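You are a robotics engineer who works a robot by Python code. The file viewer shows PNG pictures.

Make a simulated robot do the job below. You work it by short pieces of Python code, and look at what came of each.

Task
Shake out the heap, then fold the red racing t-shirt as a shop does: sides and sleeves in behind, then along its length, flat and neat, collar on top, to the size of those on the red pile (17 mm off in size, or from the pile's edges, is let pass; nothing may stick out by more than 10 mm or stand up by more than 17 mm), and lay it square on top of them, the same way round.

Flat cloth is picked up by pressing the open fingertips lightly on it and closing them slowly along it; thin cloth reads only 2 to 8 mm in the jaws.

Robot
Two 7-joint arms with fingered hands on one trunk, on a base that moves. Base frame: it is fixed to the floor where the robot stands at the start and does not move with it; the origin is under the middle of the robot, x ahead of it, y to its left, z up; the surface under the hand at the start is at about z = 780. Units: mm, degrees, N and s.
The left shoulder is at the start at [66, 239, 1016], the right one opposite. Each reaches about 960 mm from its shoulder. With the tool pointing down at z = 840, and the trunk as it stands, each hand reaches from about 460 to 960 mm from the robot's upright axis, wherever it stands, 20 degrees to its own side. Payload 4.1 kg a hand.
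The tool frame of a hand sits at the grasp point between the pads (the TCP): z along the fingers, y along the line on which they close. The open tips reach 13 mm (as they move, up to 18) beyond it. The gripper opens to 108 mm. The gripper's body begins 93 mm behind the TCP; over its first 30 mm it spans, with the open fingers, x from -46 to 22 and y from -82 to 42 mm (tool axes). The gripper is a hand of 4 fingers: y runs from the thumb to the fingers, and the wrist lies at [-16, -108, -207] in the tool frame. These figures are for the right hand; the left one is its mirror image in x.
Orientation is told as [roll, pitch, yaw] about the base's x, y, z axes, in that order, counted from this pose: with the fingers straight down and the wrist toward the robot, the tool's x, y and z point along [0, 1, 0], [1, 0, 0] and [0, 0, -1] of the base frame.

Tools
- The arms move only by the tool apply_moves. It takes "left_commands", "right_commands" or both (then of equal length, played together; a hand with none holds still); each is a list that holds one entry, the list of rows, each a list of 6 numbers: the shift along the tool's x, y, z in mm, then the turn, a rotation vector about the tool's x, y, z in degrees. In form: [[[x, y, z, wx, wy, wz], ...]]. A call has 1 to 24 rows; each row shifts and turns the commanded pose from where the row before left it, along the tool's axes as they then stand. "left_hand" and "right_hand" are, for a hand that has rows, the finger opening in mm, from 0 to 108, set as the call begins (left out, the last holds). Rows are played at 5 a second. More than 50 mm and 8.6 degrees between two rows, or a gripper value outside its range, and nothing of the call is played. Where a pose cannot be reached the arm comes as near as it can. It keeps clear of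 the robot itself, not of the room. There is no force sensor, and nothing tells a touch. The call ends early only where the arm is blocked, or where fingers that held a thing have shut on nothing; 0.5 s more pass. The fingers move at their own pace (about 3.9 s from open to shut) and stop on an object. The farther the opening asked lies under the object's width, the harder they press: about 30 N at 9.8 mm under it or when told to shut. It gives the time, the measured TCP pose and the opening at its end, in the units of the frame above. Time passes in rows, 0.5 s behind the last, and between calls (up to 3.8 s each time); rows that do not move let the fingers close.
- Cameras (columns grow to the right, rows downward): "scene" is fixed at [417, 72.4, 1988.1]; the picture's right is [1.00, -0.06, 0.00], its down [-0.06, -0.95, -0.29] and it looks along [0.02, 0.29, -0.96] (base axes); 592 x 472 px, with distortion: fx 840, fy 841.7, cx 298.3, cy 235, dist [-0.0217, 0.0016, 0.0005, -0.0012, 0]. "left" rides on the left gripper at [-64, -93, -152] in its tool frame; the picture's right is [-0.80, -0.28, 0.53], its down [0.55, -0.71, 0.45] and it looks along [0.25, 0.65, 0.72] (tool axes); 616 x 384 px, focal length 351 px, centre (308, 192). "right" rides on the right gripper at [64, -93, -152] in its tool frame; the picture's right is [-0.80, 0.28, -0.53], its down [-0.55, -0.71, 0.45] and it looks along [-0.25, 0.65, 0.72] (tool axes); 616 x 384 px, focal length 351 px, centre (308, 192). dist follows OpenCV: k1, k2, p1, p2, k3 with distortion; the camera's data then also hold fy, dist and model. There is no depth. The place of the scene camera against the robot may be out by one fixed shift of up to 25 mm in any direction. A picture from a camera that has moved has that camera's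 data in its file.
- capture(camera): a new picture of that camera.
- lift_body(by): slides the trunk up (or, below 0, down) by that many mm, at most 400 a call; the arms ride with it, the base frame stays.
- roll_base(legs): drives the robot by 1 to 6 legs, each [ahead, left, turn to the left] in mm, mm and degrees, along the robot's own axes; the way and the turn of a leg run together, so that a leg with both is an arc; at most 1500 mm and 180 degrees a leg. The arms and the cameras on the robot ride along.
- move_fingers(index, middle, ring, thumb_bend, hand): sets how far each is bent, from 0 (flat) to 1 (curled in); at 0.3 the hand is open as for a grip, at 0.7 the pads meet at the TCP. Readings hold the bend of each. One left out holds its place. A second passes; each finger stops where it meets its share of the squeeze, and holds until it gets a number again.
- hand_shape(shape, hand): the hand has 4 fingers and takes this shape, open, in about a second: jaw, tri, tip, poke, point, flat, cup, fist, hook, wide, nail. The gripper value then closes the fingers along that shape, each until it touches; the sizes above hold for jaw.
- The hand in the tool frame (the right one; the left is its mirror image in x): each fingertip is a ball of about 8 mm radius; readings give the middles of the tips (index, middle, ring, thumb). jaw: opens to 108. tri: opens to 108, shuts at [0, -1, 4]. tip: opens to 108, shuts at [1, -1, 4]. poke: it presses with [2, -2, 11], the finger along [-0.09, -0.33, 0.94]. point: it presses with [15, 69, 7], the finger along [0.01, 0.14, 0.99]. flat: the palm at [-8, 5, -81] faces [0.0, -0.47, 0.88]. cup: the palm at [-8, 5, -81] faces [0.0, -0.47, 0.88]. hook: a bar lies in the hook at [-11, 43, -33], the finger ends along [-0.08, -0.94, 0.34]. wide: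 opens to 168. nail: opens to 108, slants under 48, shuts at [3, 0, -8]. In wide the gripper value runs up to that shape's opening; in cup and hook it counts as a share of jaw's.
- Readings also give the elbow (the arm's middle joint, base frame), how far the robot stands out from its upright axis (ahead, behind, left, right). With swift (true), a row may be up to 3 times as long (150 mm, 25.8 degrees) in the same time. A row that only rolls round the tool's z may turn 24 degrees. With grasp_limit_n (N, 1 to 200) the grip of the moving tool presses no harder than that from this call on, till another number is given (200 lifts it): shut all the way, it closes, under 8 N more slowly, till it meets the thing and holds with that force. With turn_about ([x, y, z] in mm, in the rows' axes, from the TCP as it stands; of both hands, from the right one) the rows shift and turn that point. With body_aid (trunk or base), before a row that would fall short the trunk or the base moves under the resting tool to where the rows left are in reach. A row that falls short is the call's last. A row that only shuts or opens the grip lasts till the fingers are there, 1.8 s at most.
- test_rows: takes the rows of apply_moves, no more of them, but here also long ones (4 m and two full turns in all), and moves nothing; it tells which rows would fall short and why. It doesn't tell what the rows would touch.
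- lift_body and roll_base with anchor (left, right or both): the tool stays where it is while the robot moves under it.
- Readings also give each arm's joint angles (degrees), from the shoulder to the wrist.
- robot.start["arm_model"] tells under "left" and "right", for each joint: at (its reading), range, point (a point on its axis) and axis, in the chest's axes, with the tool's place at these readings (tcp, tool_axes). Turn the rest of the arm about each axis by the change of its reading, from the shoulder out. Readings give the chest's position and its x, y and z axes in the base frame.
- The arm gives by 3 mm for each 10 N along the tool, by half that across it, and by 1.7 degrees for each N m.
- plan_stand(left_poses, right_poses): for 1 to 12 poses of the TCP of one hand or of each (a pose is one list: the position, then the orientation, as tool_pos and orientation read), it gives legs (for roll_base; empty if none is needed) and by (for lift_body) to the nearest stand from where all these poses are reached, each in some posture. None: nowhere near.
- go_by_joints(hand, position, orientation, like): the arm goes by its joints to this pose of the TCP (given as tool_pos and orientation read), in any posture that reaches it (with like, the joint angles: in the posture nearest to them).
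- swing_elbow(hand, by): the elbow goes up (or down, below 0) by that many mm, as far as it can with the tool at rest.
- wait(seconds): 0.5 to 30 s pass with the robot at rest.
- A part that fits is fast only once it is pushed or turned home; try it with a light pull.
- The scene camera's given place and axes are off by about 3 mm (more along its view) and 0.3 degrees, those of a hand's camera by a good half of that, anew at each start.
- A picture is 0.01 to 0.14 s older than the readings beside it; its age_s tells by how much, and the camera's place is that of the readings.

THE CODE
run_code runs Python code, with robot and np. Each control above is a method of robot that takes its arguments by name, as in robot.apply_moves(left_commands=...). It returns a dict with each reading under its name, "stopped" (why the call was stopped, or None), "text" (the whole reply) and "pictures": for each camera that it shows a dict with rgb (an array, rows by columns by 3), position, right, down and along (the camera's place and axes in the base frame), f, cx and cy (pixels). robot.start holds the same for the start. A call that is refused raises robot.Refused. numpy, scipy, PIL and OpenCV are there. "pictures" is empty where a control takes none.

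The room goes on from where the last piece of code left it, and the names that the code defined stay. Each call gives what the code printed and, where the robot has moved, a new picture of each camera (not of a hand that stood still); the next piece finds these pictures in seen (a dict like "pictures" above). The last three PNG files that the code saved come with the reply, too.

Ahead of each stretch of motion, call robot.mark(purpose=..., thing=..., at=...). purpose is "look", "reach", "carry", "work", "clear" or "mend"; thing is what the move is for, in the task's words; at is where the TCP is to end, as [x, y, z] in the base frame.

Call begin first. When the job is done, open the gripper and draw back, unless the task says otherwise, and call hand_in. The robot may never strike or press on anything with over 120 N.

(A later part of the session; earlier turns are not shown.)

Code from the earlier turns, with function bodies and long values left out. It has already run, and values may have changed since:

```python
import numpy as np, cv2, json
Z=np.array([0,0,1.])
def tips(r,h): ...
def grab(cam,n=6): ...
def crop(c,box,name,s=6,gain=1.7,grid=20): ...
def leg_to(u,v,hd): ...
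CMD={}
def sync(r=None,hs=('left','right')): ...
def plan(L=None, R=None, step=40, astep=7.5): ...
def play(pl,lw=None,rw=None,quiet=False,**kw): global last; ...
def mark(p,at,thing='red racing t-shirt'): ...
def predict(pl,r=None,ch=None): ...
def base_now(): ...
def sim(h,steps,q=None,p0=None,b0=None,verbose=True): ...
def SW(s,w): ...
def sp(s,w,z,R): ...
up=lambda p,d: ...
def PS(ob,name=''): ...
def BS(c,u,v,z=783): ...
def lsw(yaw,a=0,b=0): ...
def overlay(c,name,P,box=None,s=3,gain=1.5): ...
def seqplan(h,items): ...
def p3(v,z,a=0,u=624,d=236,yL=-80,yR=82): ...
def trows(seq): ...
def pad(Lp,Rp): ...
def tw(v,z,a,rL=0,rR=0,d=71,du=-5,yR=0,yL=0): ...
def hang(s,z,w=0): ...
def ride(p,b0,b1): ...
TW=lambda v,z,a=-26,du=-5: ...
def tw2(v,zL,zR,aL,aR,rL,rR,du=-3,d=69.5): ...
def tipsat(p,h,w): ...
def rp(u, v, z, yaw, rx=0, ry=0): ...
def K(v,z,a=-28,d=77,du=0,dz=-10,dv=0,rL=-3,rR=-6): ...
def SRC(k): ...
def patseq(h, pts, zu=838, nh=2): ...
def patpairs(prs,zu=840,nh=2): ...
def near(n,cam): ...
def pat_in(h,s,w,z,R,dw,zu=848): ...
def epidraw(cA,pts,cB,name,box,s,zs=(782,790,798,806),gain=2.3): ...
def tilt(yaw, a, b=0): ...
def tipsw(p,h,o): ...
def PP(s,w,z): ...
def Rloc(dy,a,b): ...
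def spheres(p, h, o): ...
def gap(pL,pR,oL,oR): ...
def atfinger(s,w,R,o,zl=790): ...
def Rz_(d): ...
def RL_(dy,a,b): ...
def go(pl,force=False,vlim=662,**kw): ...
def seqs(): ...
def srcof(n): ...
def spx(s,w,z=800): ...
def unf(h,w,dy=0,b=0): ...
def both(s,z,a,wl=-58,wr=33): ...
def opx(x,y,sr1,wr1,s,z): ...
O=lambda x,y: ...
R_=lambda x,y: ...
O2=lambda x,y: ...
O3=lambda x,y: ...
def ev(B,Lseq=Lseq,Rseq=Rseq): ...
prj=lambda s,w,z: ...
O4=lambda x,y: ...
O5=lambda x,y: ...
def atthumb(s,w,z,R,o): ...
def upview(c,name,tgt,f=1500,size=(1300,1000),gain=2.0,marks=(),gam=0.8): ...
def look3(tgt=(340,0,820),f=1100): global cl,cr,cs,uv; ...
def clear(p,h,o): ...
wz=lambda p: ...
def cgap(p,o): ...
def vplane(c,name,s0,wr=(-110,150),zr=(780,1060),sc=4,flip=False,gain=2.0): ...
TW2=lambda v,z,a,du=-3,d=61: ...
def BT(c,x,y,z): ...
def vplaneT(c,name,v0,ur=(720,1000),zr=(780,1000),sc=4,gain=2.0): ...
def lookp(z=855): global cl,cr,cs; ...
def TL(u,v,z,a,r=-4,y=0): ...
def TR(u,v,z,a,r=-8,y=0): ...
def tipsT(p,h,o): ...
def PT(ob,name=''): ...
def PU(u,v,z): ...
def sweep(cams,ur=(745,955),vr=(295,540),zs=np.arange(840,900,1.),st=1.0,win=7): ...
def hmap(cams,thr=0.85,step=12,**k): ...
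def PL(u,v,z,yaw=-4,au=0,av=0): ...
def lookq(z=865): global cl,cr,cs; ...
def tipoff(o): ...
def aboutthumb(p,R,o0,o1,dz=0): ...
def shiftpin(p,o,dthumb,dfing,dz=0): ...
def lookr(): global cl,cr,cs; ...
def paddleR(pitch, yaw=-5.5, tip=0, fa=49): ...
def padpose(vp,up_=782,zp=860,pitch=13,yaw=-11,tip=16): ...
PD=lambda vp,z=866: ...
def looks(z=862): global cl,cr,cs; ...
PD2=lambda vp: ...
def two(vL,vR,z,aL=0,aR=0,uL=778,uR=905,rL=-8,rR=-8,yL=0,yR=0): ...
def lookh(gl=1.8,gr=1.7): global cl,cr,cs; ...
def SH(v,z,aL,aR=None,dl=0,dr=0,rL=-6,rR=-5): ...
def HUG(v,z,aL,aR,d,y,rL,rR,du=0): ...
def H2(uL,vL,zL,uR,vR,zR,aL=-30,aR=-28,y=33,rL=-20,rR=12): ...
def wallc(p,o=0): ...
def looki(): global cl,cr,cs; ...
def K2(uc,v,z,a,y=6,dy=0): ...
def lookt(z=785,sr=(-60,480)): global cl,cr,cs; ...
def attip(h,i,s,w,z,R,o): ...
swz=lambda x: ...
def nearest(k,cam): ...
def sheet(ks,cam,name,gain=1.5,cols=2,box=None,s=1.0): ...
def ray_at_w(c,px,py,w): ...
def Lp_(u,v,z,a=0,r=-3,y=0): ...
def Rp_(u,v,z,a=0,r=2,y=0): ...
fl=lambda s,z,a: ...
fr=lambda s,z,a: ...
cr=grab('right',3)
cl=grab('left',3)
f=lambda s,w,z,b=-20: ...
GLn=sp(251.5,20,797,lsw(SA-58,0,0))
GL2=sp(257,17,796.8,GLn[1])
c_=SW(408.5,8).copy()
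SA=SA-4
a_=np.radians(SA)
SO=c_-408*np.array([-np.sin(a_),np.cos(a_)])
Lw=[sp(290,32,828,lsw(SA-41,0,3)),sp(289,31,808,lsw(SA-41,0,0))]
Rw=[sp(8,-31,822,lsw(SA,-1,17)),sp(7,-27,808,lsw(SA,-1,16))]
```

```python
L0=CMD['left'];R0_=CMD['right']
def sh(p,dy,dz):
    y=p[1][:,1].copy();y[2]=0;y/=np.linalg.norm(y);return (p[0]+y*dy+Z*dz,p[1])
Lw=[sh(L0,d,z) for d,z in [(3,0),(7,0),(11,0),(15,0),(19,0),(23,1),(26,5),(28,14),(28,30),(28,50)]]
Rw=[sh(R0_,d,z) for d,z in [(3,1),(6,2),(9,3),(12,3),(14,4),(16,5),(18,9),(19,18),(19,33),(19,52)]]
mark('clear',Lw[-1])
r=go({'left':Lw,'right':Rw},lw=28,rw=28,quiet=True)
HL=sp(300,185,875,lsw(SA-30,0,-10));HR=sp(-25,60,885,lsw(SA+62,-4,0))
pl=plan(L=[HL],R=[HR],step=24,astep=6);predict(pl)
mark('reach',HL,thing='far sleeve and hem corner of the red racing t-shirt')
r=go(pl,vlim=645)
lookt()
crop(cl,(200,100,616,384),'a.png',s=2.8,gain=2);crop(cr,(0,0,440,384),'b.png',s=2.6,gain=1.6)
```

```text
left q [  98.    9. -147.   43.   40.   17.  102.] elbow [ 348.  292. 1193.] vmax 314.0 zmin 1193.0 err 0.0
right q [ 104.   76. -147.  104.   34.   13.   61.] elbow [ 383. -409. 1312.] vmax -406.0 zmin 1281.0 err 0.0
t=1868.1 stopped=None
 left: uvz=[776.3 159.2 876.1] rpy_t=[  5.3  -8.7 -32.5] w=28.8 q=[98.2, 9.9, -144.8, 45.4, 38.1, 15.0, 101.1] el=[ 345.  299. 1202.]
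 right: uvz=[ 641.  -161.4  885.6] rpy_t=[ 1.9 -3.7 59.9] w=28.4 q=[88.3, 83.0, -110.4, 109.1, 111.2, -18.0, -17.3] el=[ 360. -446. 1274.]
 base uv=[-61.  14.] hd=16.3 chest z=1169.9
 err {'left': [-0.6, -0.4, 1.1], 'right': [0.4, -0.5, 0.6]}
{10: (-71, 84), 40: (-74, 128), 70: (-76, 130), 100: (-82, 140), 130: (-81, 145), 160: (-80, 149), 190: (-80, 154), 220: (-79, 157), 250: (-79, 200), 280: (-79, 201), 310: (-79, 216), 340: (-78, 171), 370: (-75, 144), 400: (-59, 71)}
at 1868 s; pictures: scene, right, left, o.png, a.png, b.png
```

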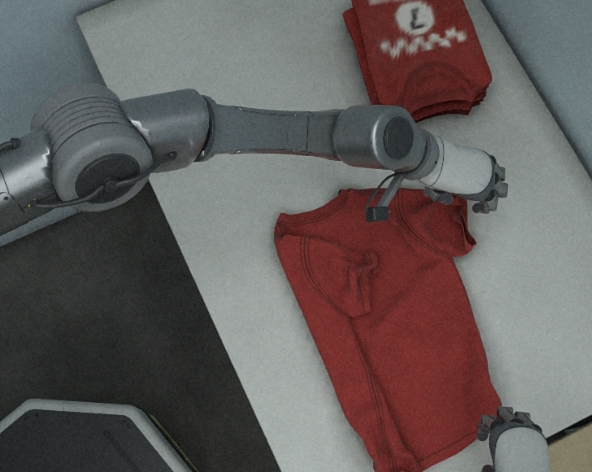

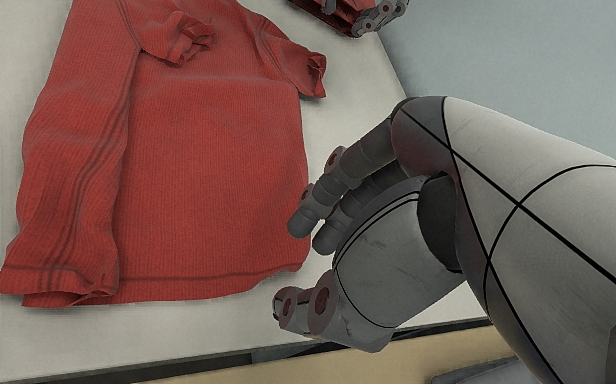

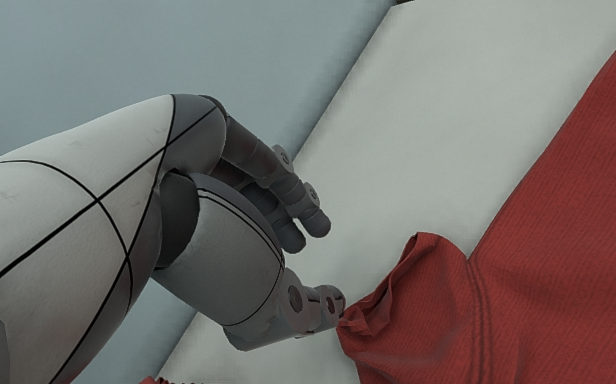

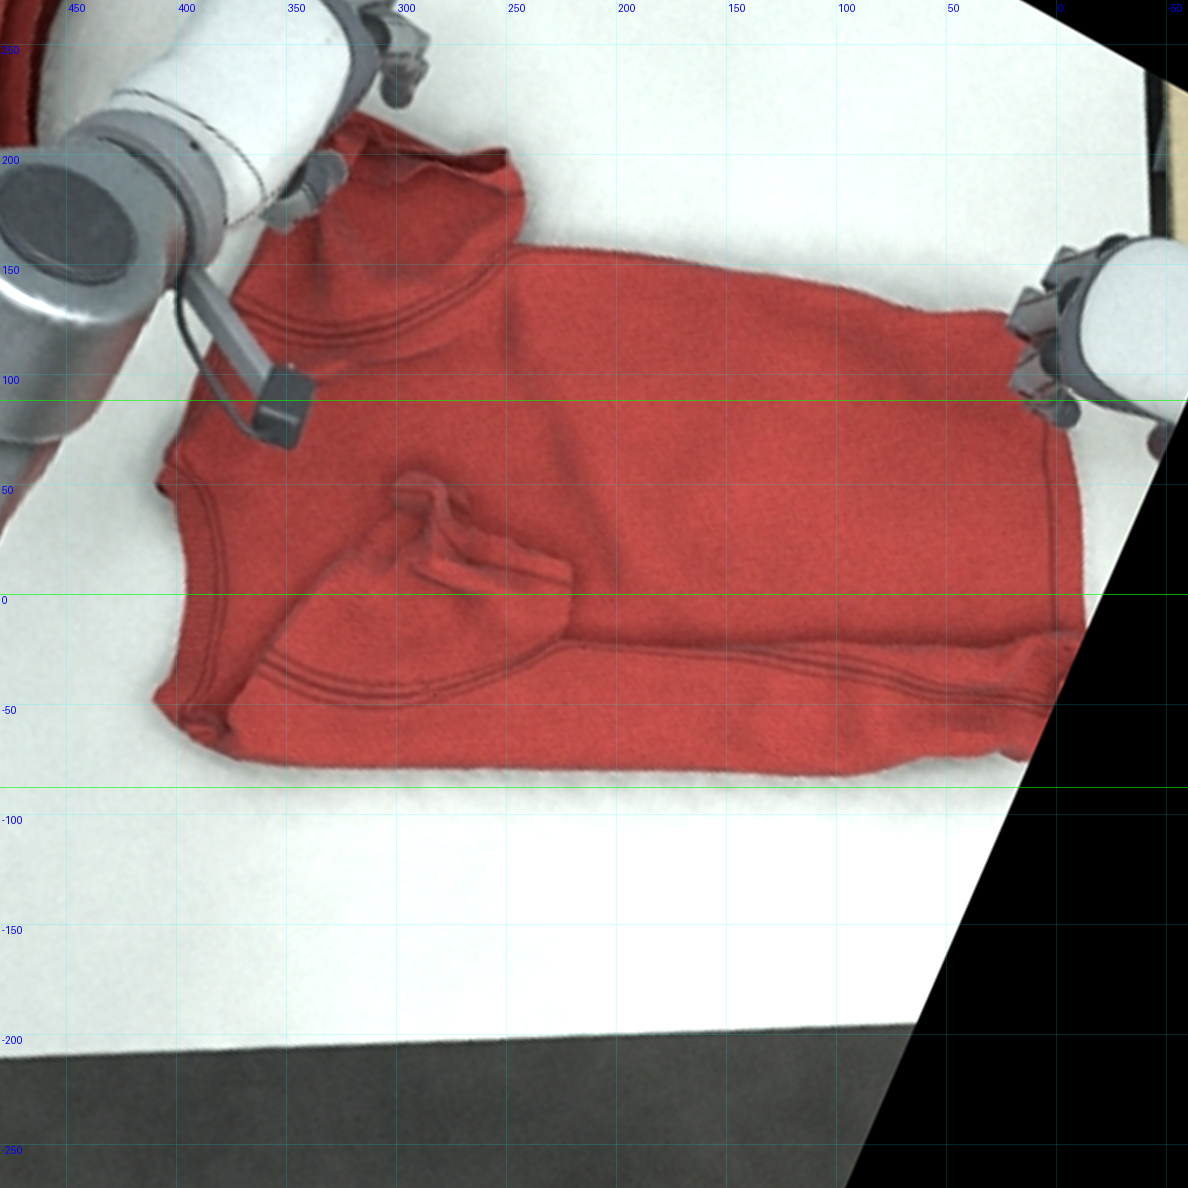

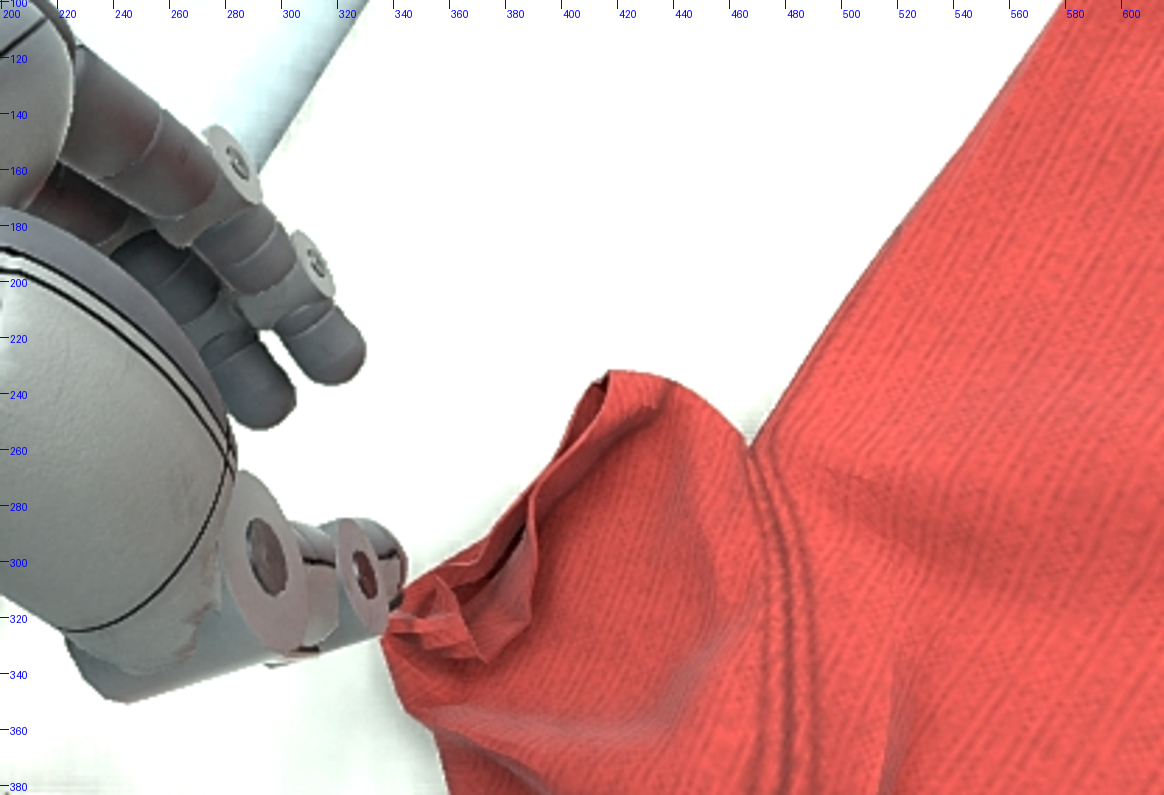

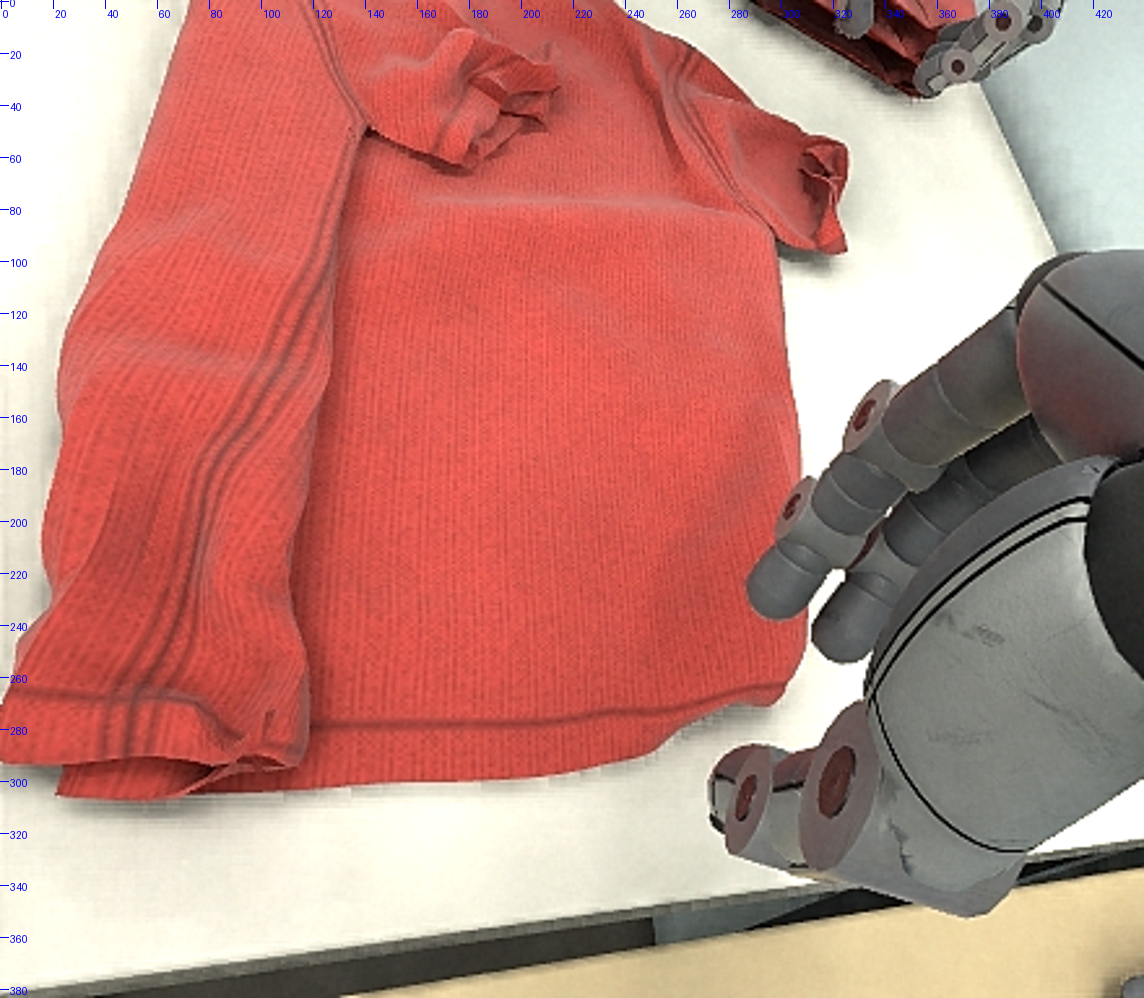

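```python
cr=grab('right',8);cl=grab('left',4);cs=grab('scene',10)
crop(cr,(120,0,340,110),'a.png',s=6,gain=1.6,grid=10);crop(cs,(320,225,420,330),'b.png',s=10,gain=2.2,grid=10);crop(cr,(220,150,330,300),'c.png',s=7,gain=1.6,grid=10)
PS([(cr,214,33),(cs,379,260)],'near tip');PS([(cr,175,12),(cs,352,266)],'hump');PS([(cr,178,65),(cs,370,310)],'cuff low corner')
PS([(cr,325,96),(cl,417,232),(cs,476,243)],'far cuff low');PS([(cr,308,62),(cl,373,336)],'far lip');PS([(cr,322,53),(cl,337,325)],'far tip')
```

```text
near tip [281.4  53. ] [644.3 145.6 799.5] [[1.6, 0.5], [-1.1, 0.4]]
hump [288.3  11.2] [602.8 154.  801.4] [[3.0, 0.8], [-1.9, 0.8]]
cuff low corner [220.3  14.5] [603.7  85.9 789.1] [[-1.6, -0.4], [1.0, -0.4]]
far cuff low [245.9 198.1] [788.1 105.1 797.4] [[-0.3, -0.6], [-2.0, 1.4], [0.5, 1.4]]
far lip [321.3 192.6] [785.3 180.6 786.8] [[-0.6, -0.0], [-0.9, -0.9]]
far tip [329.  208.4] [801.3 187.8 804.1] [[0.2, -0.0], [0.3, 0.3]]
at 1868 s; pictures: a.png, b.png, c.png
```

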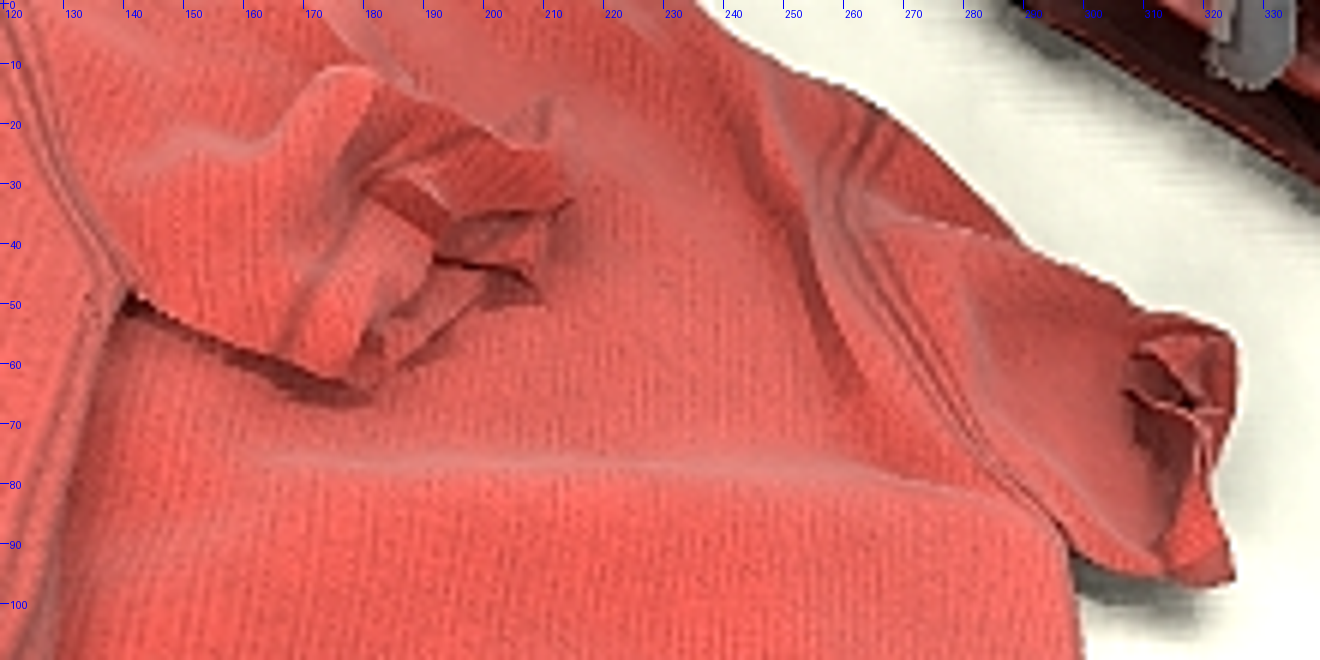

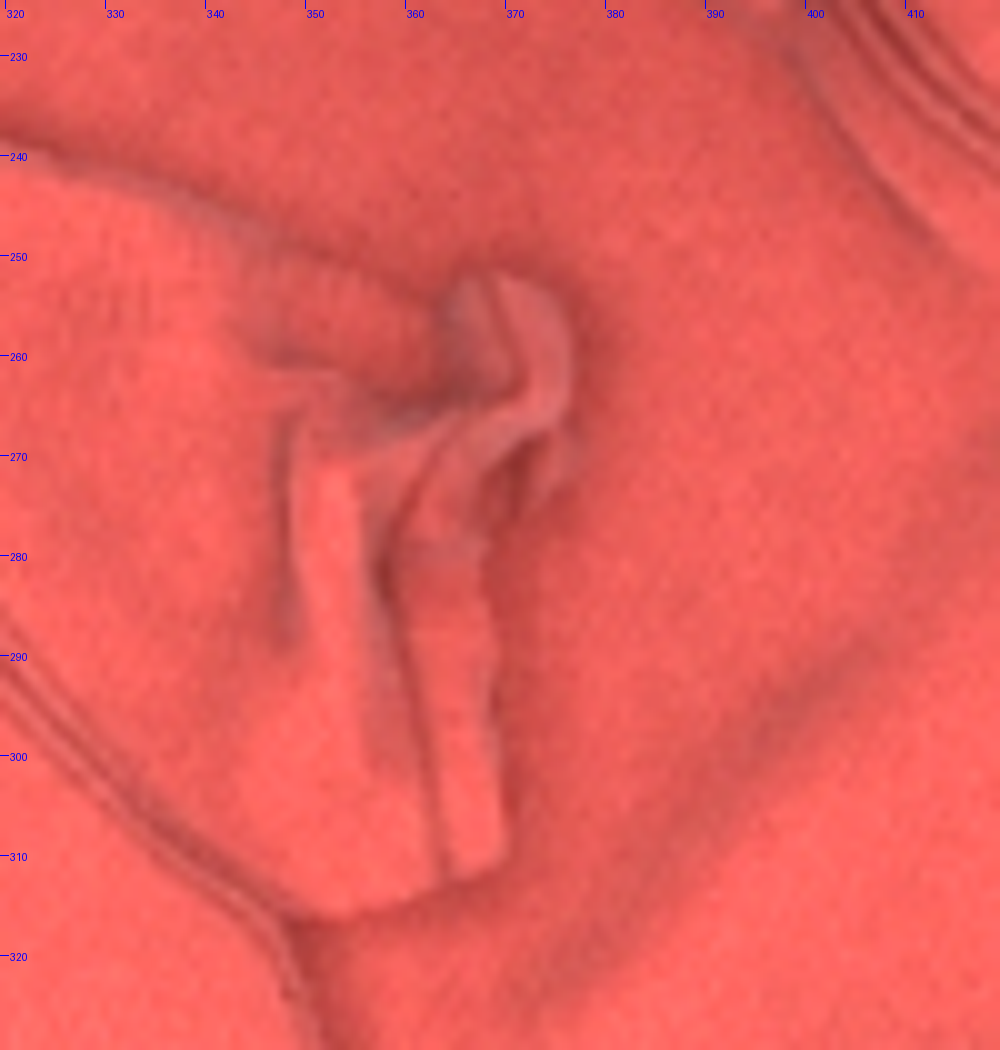

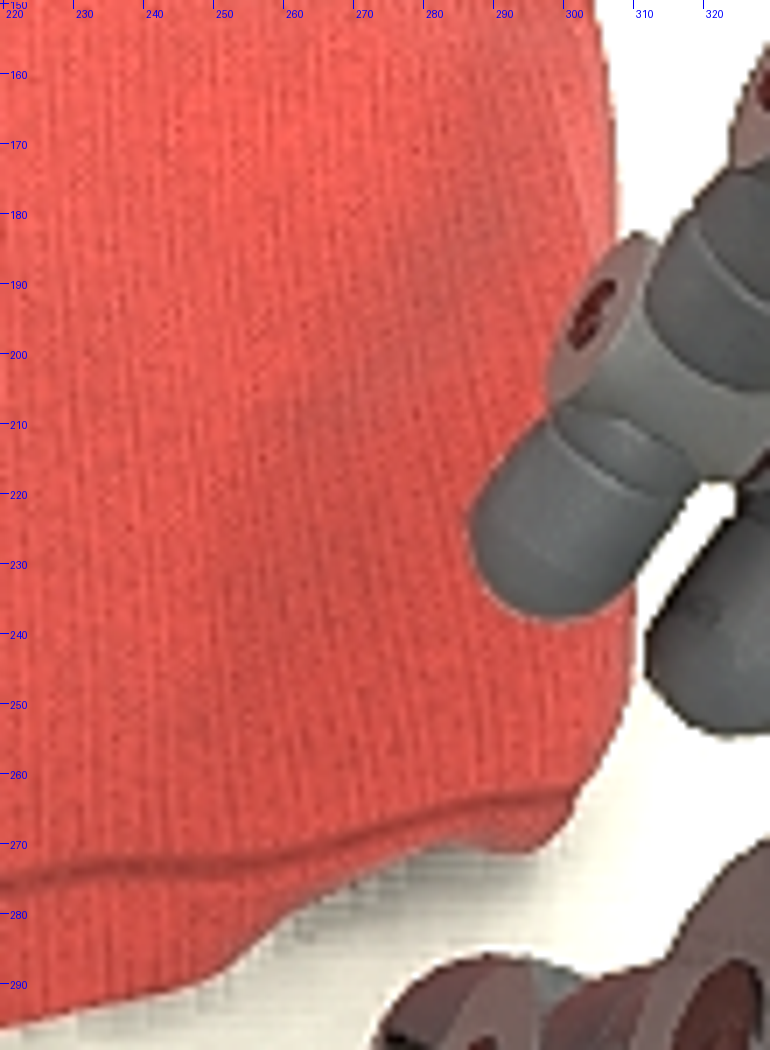

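```python
for z in (785,795,805,815): print(z,[BS(cr,*p,z).tolist() for p in [(297,271),(310,245),(307,180),(250,288)]])
b=(20,20,16,base_now()[3]);bn=base_now()
GLf=sp(318,200,796,lsw(SA-18,0,-2));GRf=sp(33,117,799.5,lsw(SA-2,0,0))
tg=[up(GLf,60),up(GRf,60)]
Ls=[tg[0],GLf,sp(296,95,905,lsw(SA-2,0,-6)),sp(285,-10,850,lsw(SA+14,0,-10)),sp(285,-25,808,lsw(SA+16,0,-6))]
Rs_=[tg[1],GRf,sp(20,95,870,lsw(SA,0,-8)),sp(15,40,845,lsw(SA,0,-14)),sp(15,25,808,lsw(SA,0,-16))]
sim('left',[(None,b)]+[(p,None) for p in Ls]);sim('right',[(None,b)]+[(p,None) for p in Rs_])
```

```text
785 [[10.0, 122.0], [36.0, 141.0], [112.0, 152.0], [-5.0, 77.0]]
795 [[6.0, 116.0], [31.0, 134.0], [104.0, 145.0], [-9.0, 72.0]]
805 [[2.0, 109.0], [26.0, 126.0], [96.0, 137.0], [-12.0, 67.0]]
815 [[-2.0, 102.0], [21.0, 119.0], [88.0, 129.0], [-15.0, 62.0]]
  l [777. 160. 875.] q [  99.   24. -128.   73.   25.   -5.   98.] el [ 408.  380. 1240.] vmax 380 marg 9 err 0.0
  l [793. 177. 856.] q [ 105.   13. -146.   65.   42.    4.  110.] el [ 420.  311. 1254.] vmax 349 marg 1 err 0.0
  l [793. 177. 796.] q [  97.   11. -144.   59.   40.    2.  108.] el [ 424.  315. 1197.] vmax 315 marg 3 err 0.0
  l [687. 159. 905.] q [ 112.   27. -132.  102.   32.  -33.  125.] el [ 389.  370. 1329.] vmax 370 marg 10 err 0.0
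  l [581. 151. 850.] q [ 105.   25. -130.  120.   26.  -64.  147.] el [ 401.  374. 1285.] vmax 379 marg 17 err 0.0
  l [567. 152. 808.] q [ 102.   23. -130.  118.   28.  -63.  148.] el [ 409.  368. 1256.] vmax 368 marg 17 err 0.0
  r [ 641. -161.  885.] q [  87.   91. -116.  124.   79.  -13.   10.] el [ 397. -477. 1276.] vmax -451 marg 20 err 0.0
  r [ 700. -105.  860.] q [ 65.  72. -89. 122.  35. -69. 103.] el [ 473. -417. 1170.] vmax -417 marg 19 err 0.0
  r [ 700. -105.  800.] q [ 60.  68. -91. 117.  28. -66. 106.] el [ 476. -408. 1133.] vmax -408 marg 27 err 0.0
  r [ 677. -117.  870.] q [ 61.  75. -90. 129.  20. -72. 108.] el [ 454. -440. 1165.] vmax -425 marg 15 err 0.0
  r [ 622. -120.  845.] q [ 53.  74. -93. 135.   3. -81. 115.] el [ 441. -449. 1131.] vmax -449 marg 9 err 0.0
  r [ 607. -120.  808.] q [ 49.  70. -96. 133.  -5. -83. 119.] el [ 438. -445. 1099.] vmax -445 marg 11 err 0.0
at 1868 s; pictures: none, as the robot has not moved
```

```python
r=robot.roll_base(legs=[leg_to(0,20,16)]);last=r;sync()
GLf=sp(303,203,802,lsw(SA-12,0,-2));GRf=sp(32,117,803,lsw(SA-2,0,2))
print(tipsw(GLf,'left',30),tipsw(GRf,'right',28))
pl=plan(L=[up(GLf,45)],R=[up(GRf,45)],step=22,astep=7);predict(pl)
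r=go(pl,lw=30,rw=28,vlim=645)
cl=grab('left',4);cr=grab('right',4)
overlay(cl,'a.png',tips(last,'left')-Z*45,box=(250,150,520,384),s=4,gain=2)
overlay(cr,'b.png',tips(last,'right')-Z*45,box=(110,130,420,384),s=3.6,gain=1.6)
```

```text
[[289.0, 223.0, 798.7], [308.0, 228.0, 798.9], [326.0, 231.0, 803.0], [309.0, 180.0, 798.5]] [[40.0, 139.0, 798.2], [21.0, 138.0, 798.2], [3.0, 138.0, 802.3], [32.0, 94.0, 801.0]]
left q [ 101.   10. -147.   49.   -2.   13.  159.] elbow [ 409.  295. 1219.] vmax 297.0 zmin 1202.0 err 0.0
right q [ 66.  69. -89. 117.  38. -67. 100.] elbow [ 464. -411. 1164.] vmax -411.0 zmin 1164.0 err 0.0
t=1872.9 stopped=None
 left: uvz=[796.2 162.6 846.9] rpy_t=[  0.6  -2.2 -14.1] w=30.2 q=[101.4, 10.3, -146.9, 49.2, -3.4, 12.3, 160.4] el=[ 405.  298. 1224.]
 right: uvz=[ 699.6 -105.   847.5] rpy_t=[-0.1  2.  -4.2] w=28.4 q=[71.9, 70.2, -96.6, 117.8, 37.6, -64.1, 104.1] el=[ 465. -403. 1191.]
 base uv=[-0. 20.] hd=15.9 chest z=1170.6
 err {'left': [1.2, 0.6, -0.1], 'right': [0.0, 0.8, -0.5]}
at 1873 s; pictures: scene, right, left, a.png, b.png
```

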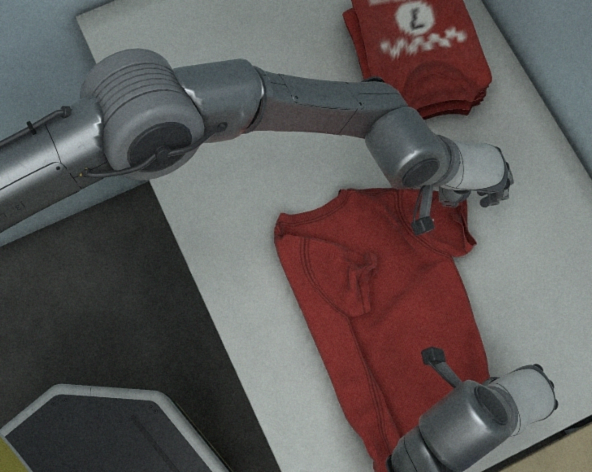

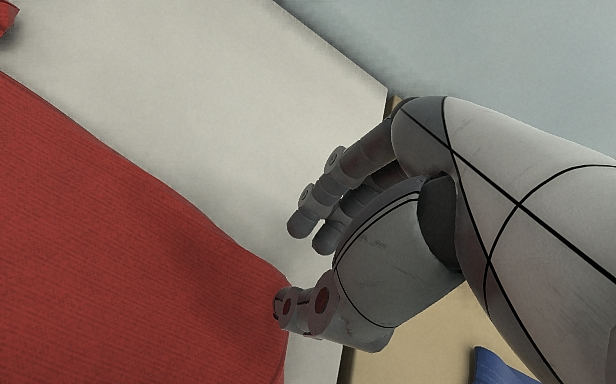

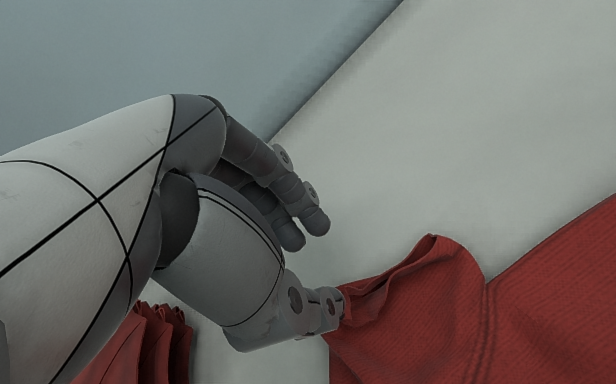

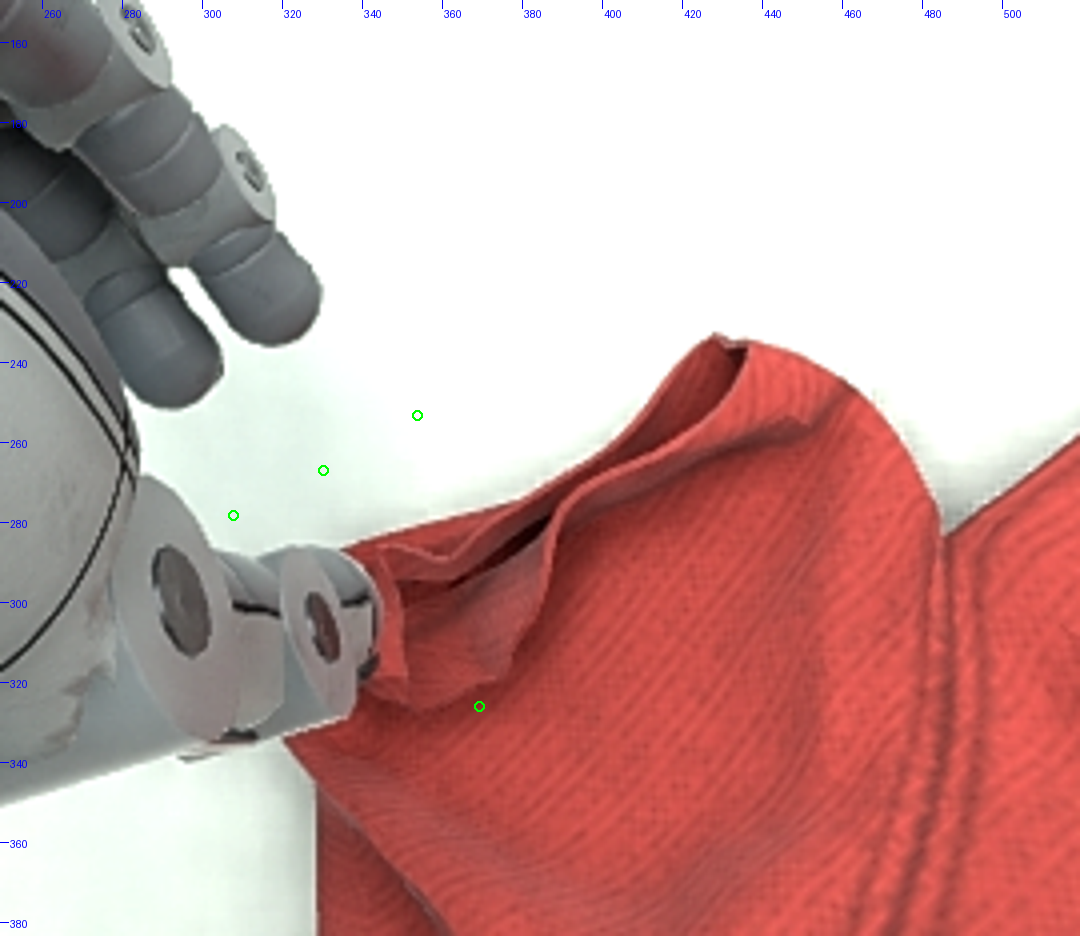

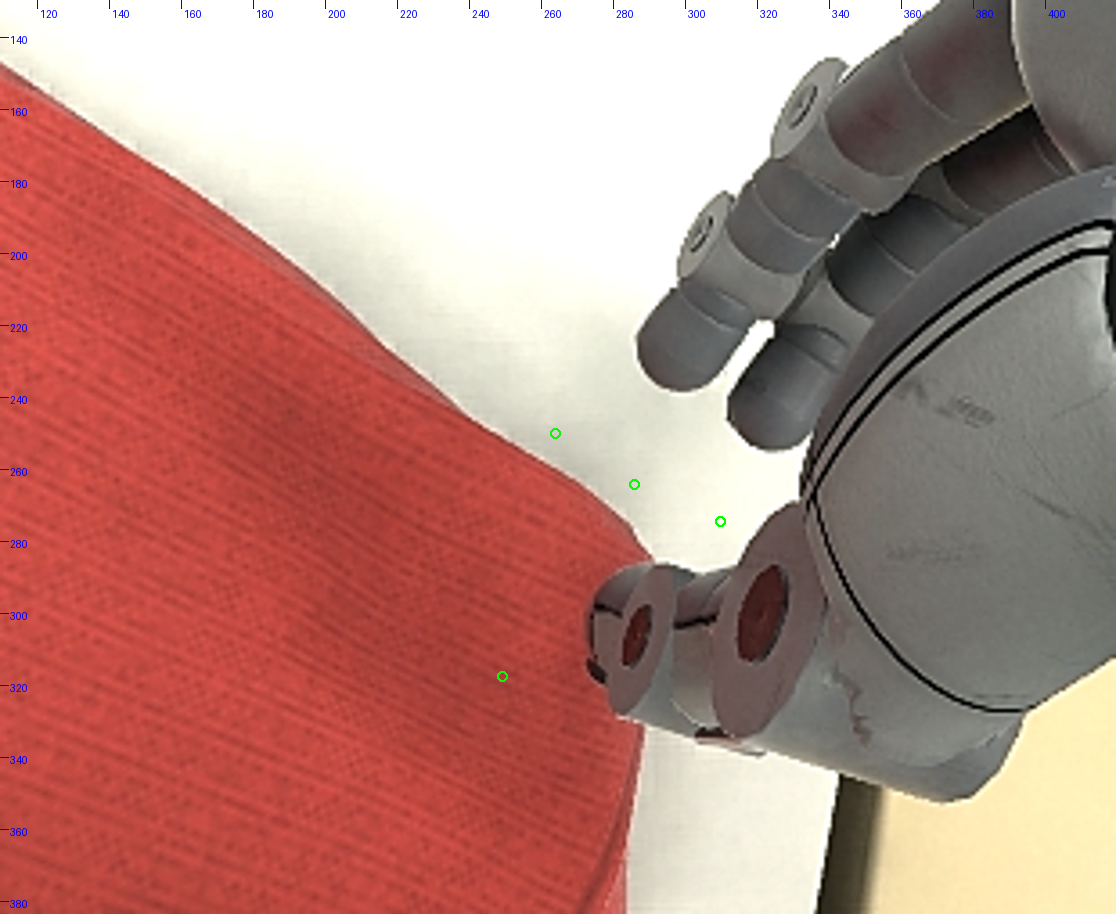

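```python
GLf=sp(304,199,799.5,lsw(SA-16,0,-2));GRf=sp(33,116,801,lsw(SA-2,0,2))
r=go(plan(L=[up(GLf,14),GLf],R=[up(GRf,14),GRf],step=[15,5]),lw=32,quiet=True)
GL2=sp(303,203,799.5,GLf[1]);GR2=sp(33,111,801,GRf[1])
pl=plan(L=[GL2],R=[GR2],step=1.2);pl={h:pl[h]+[pl[h][-1]]*3 for h in pl}
r=play(pl,lw=0,rw=0,quiet=True)
Lw=[sp(302,202,811,GLf[1]),sp(298,192,845,lsw(SA-15,0,-4))]
Rw=[sp(32,111,811,GRf[1]),sp(28,114,834,lsw(SA-2,0,-2))]
mark('work',sp(290,-25,808,GLf[1]),thing='far side of the red racing t-shirt')
r=go(plan(L=Lw,R=Rw,step=[6,10],astep=4))
lookt()
crop(cl,(200,100,616,384),'a.png',s=2.8,gain=2);crop(cr,(0,100,440,384),'b.png',s=2.6,gain=1.6)
```

```text
t=1879.7 stopped=None
 left: uvz=[784.  158.3 845.2] rpy_t=[  1.   -4.  -16.8] w=0.0 q=[101.3, 12.7, -143.5, 54.9, -5.4, 6.7, 156.6] el=[ 404.  311. 1233.]
 right: uvz=[ 696.2 -109.9  834.5] rpy_t=[ 0.2 -1.7 -4.2] w=0.0 q=[67.3, 70.0, -96.0, 118.3, 29.0, -65.0, 107.8] el=[ 459. -409. 1175.]
 base uv=[-0. 20.] hd=15.9 chest z=1175.1
 err {'left': [0.2, 1.0, 0.2], 'right': [-0.2, -0.1, 0.5]}
{10: (-69, -69), 40: (-70, -19), 70: (-74, 131), 100: (-80, 136), 130: (-80, 140), 160: (-80, 145), 190: (-80, 148), 220: (-79, 152), 250: (-79, 199), 280: (-78, 207), 310: (-78, 190), 340: (-78, 181), 370: (-74, 121), 400: (-58, 71)}
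at 1880 s; pictures: scene, right, left, o.png, a.png, b.png
```

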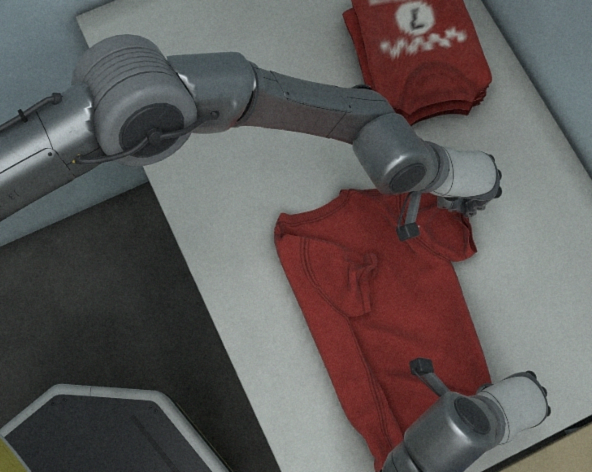

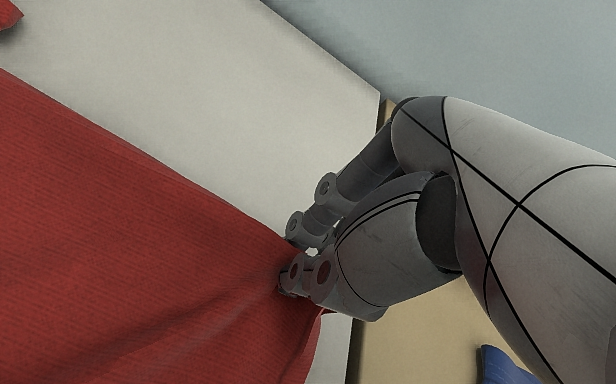

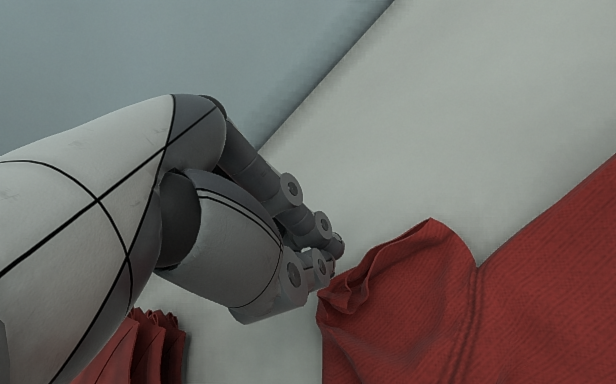

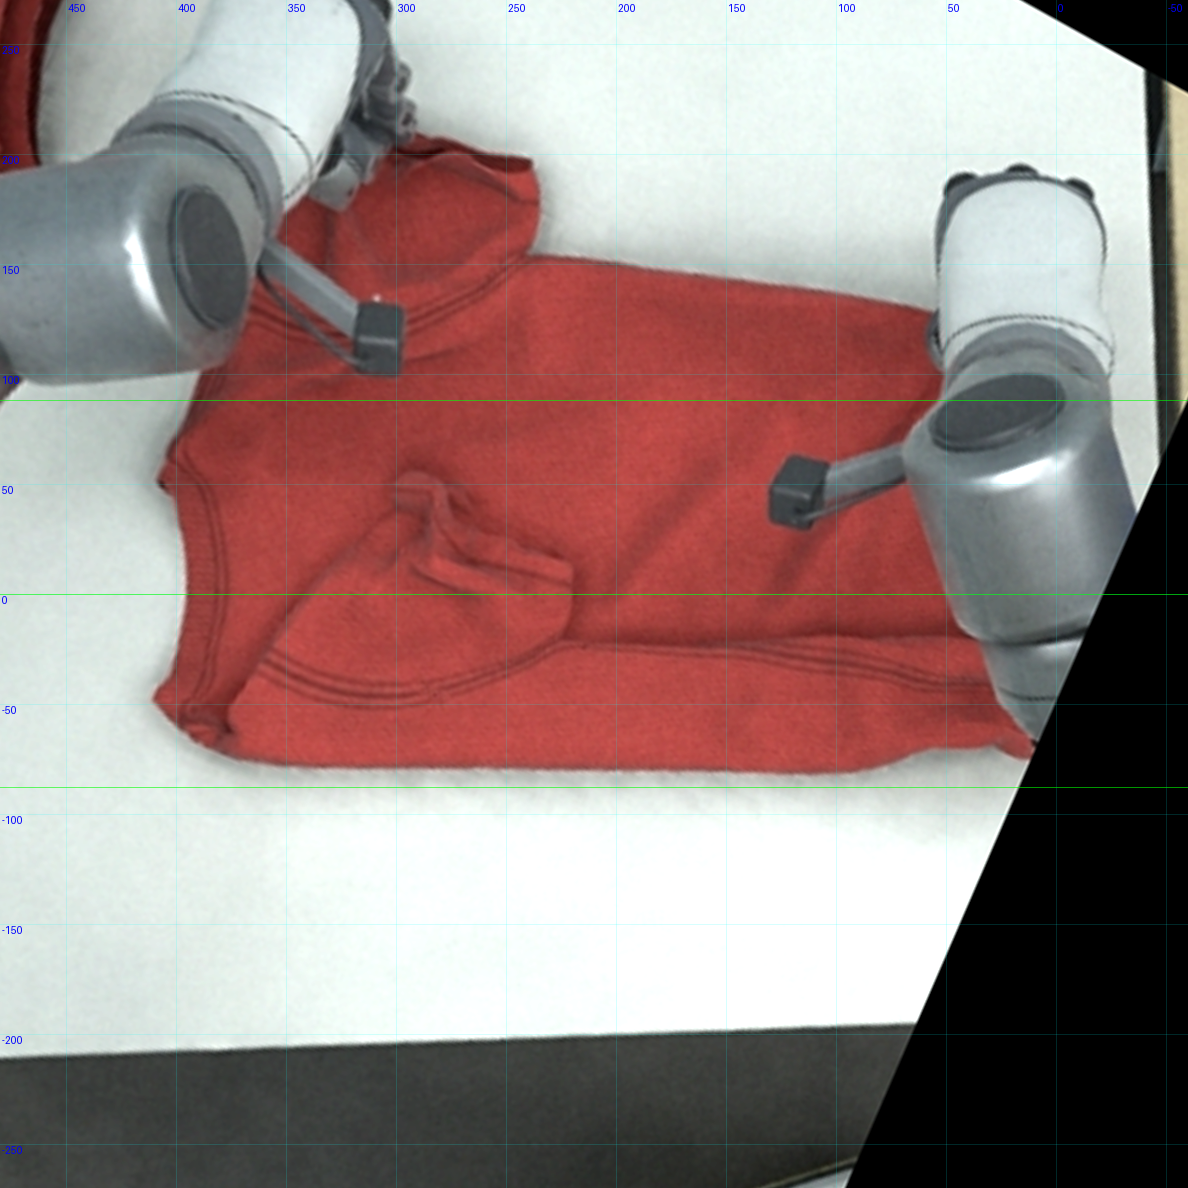

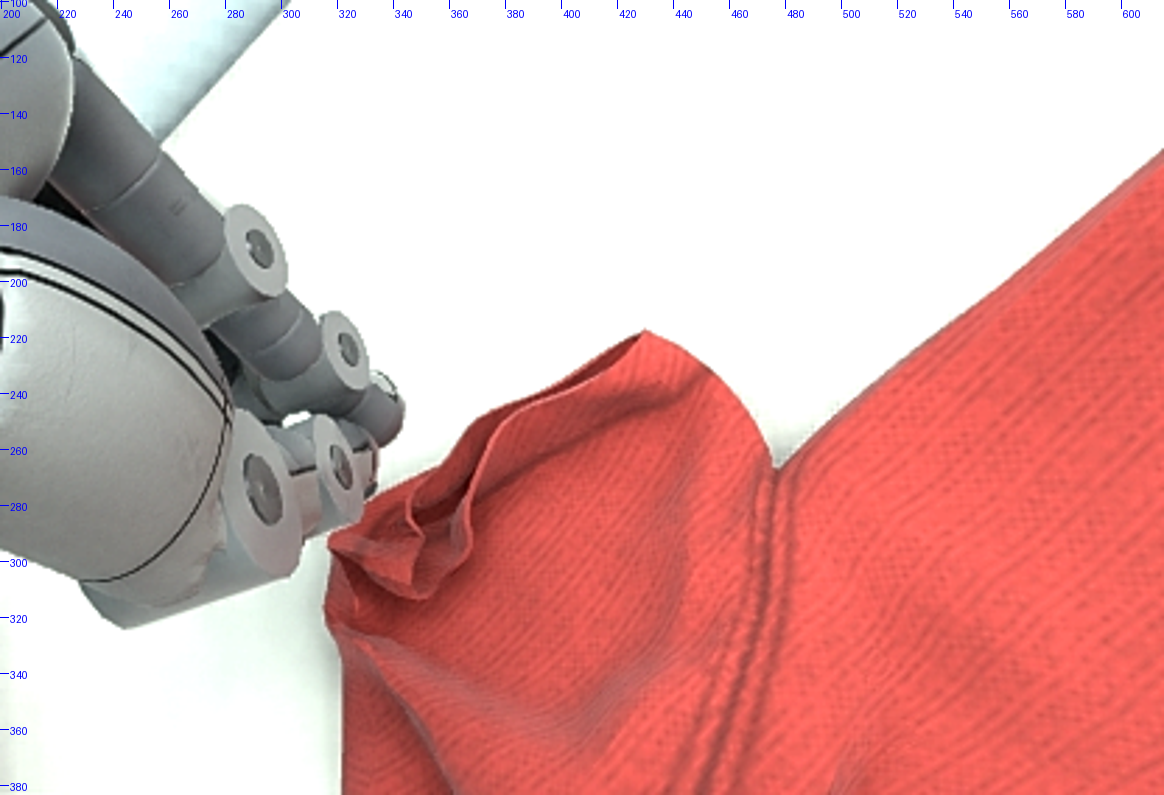

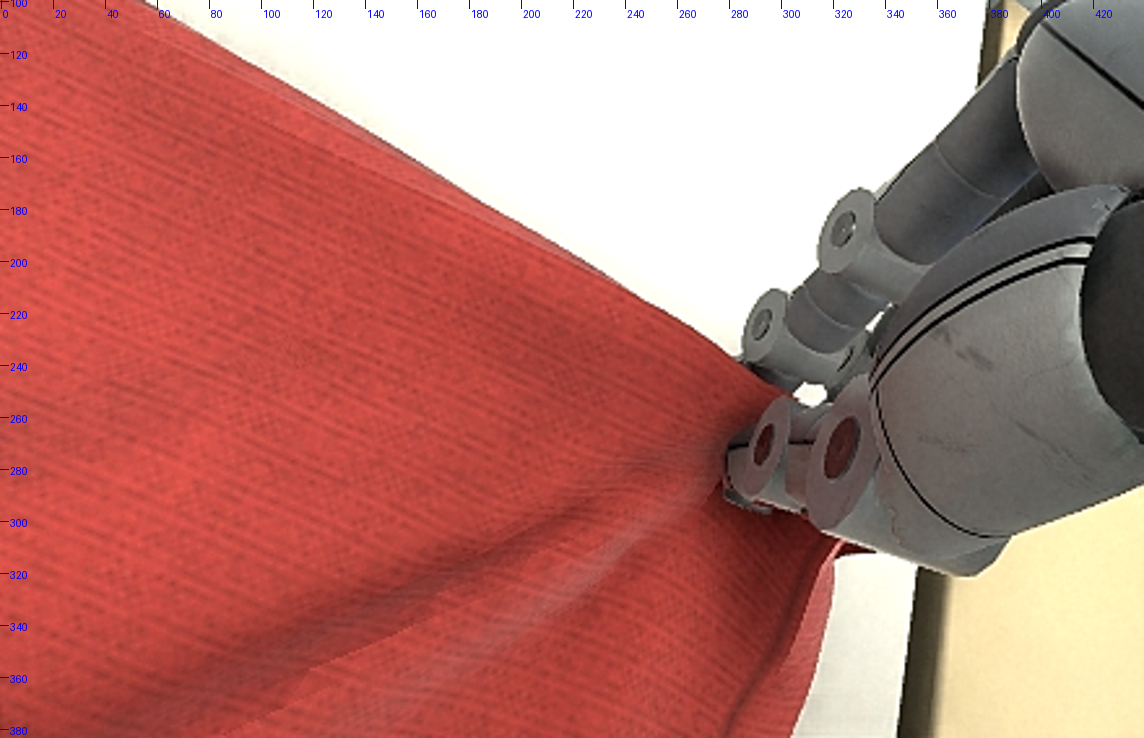

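```python
for z in (785,795,805): print(z,[BS(cl,*p,z).tolist() for p in [(430,218),(375,247),(355,265),(317,292),(350,312),(367,295)]])
G=sp(296,199,793,lsw(SA-18,0,-1));print(tipsw(G,'left',32))
r=go({'left':seqplan('left',[(up(G,32),7),(None,3),(up(G,12),9),(G,4.5)])},lw=32,quiet=True)
G2_=sp(296,198,792.6,G[1])
r=play({'left':seqplan('left',[(G2_,0.3),(None,3)])},lw=0,quiet=True)
r=go(plan(L=[sp(296,198,805,G[1]),sp(294,190,842,lsw(SA-17,0,-4))],step=[6,10]))
cl=grab('left',3)
crop(cl,(200,100,616,384),'a.png',s=2.8,gain=2)
```

```text
785 [[234.0, 201.0], [273.0, 214.0], [291.0, 215.0], [324.0, 221.0], [313.0, 192.0], [297.0, 193.0]]
795 [[235.0, 194.0], [272.0, 207.0], [290.0, 208.0], [321.0, 214.0], [310.0, 187.0], [296.0, 187.0]]
805 [[236.0, 188.0], [271.0, 201.0], [288.0, 201.0], [318.0, 207.0], [308.0, 181.0], [294.0, 181.0]]
[[280.0, 219.0, 789.3], [298.0, 225.0, 789.5], [315.0, 230.0, 793.5], [305.0, 176.0, 789.9]]
t=1888.7 stopped=None
 left: uvz=[782.  153.6 841.5] rpy_t=[  1.3  -3.8 -19.2] w=0.0 q=[100.2, 12.9, -141.8, 54.4, -5.6, 7.4, 153.3] el=[ 403.  315. 1227.]
 right: uvz=[ 696.4 -109.2  834.3] rpy_t=[ 0.1 -2.1 -4.2] w=0.0 q=[67.2, 69.8, -96.0, 118.3, 28.4, -65.4, 108.1] el=[ 459. -409. 1174.]
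 base uv=[-0. 20.] hd=15.9 chest z=1175.1
 err {'left': [0.3, 0.1, -0.5]}
at 1889 s; pictures: scene, left, a.png
```

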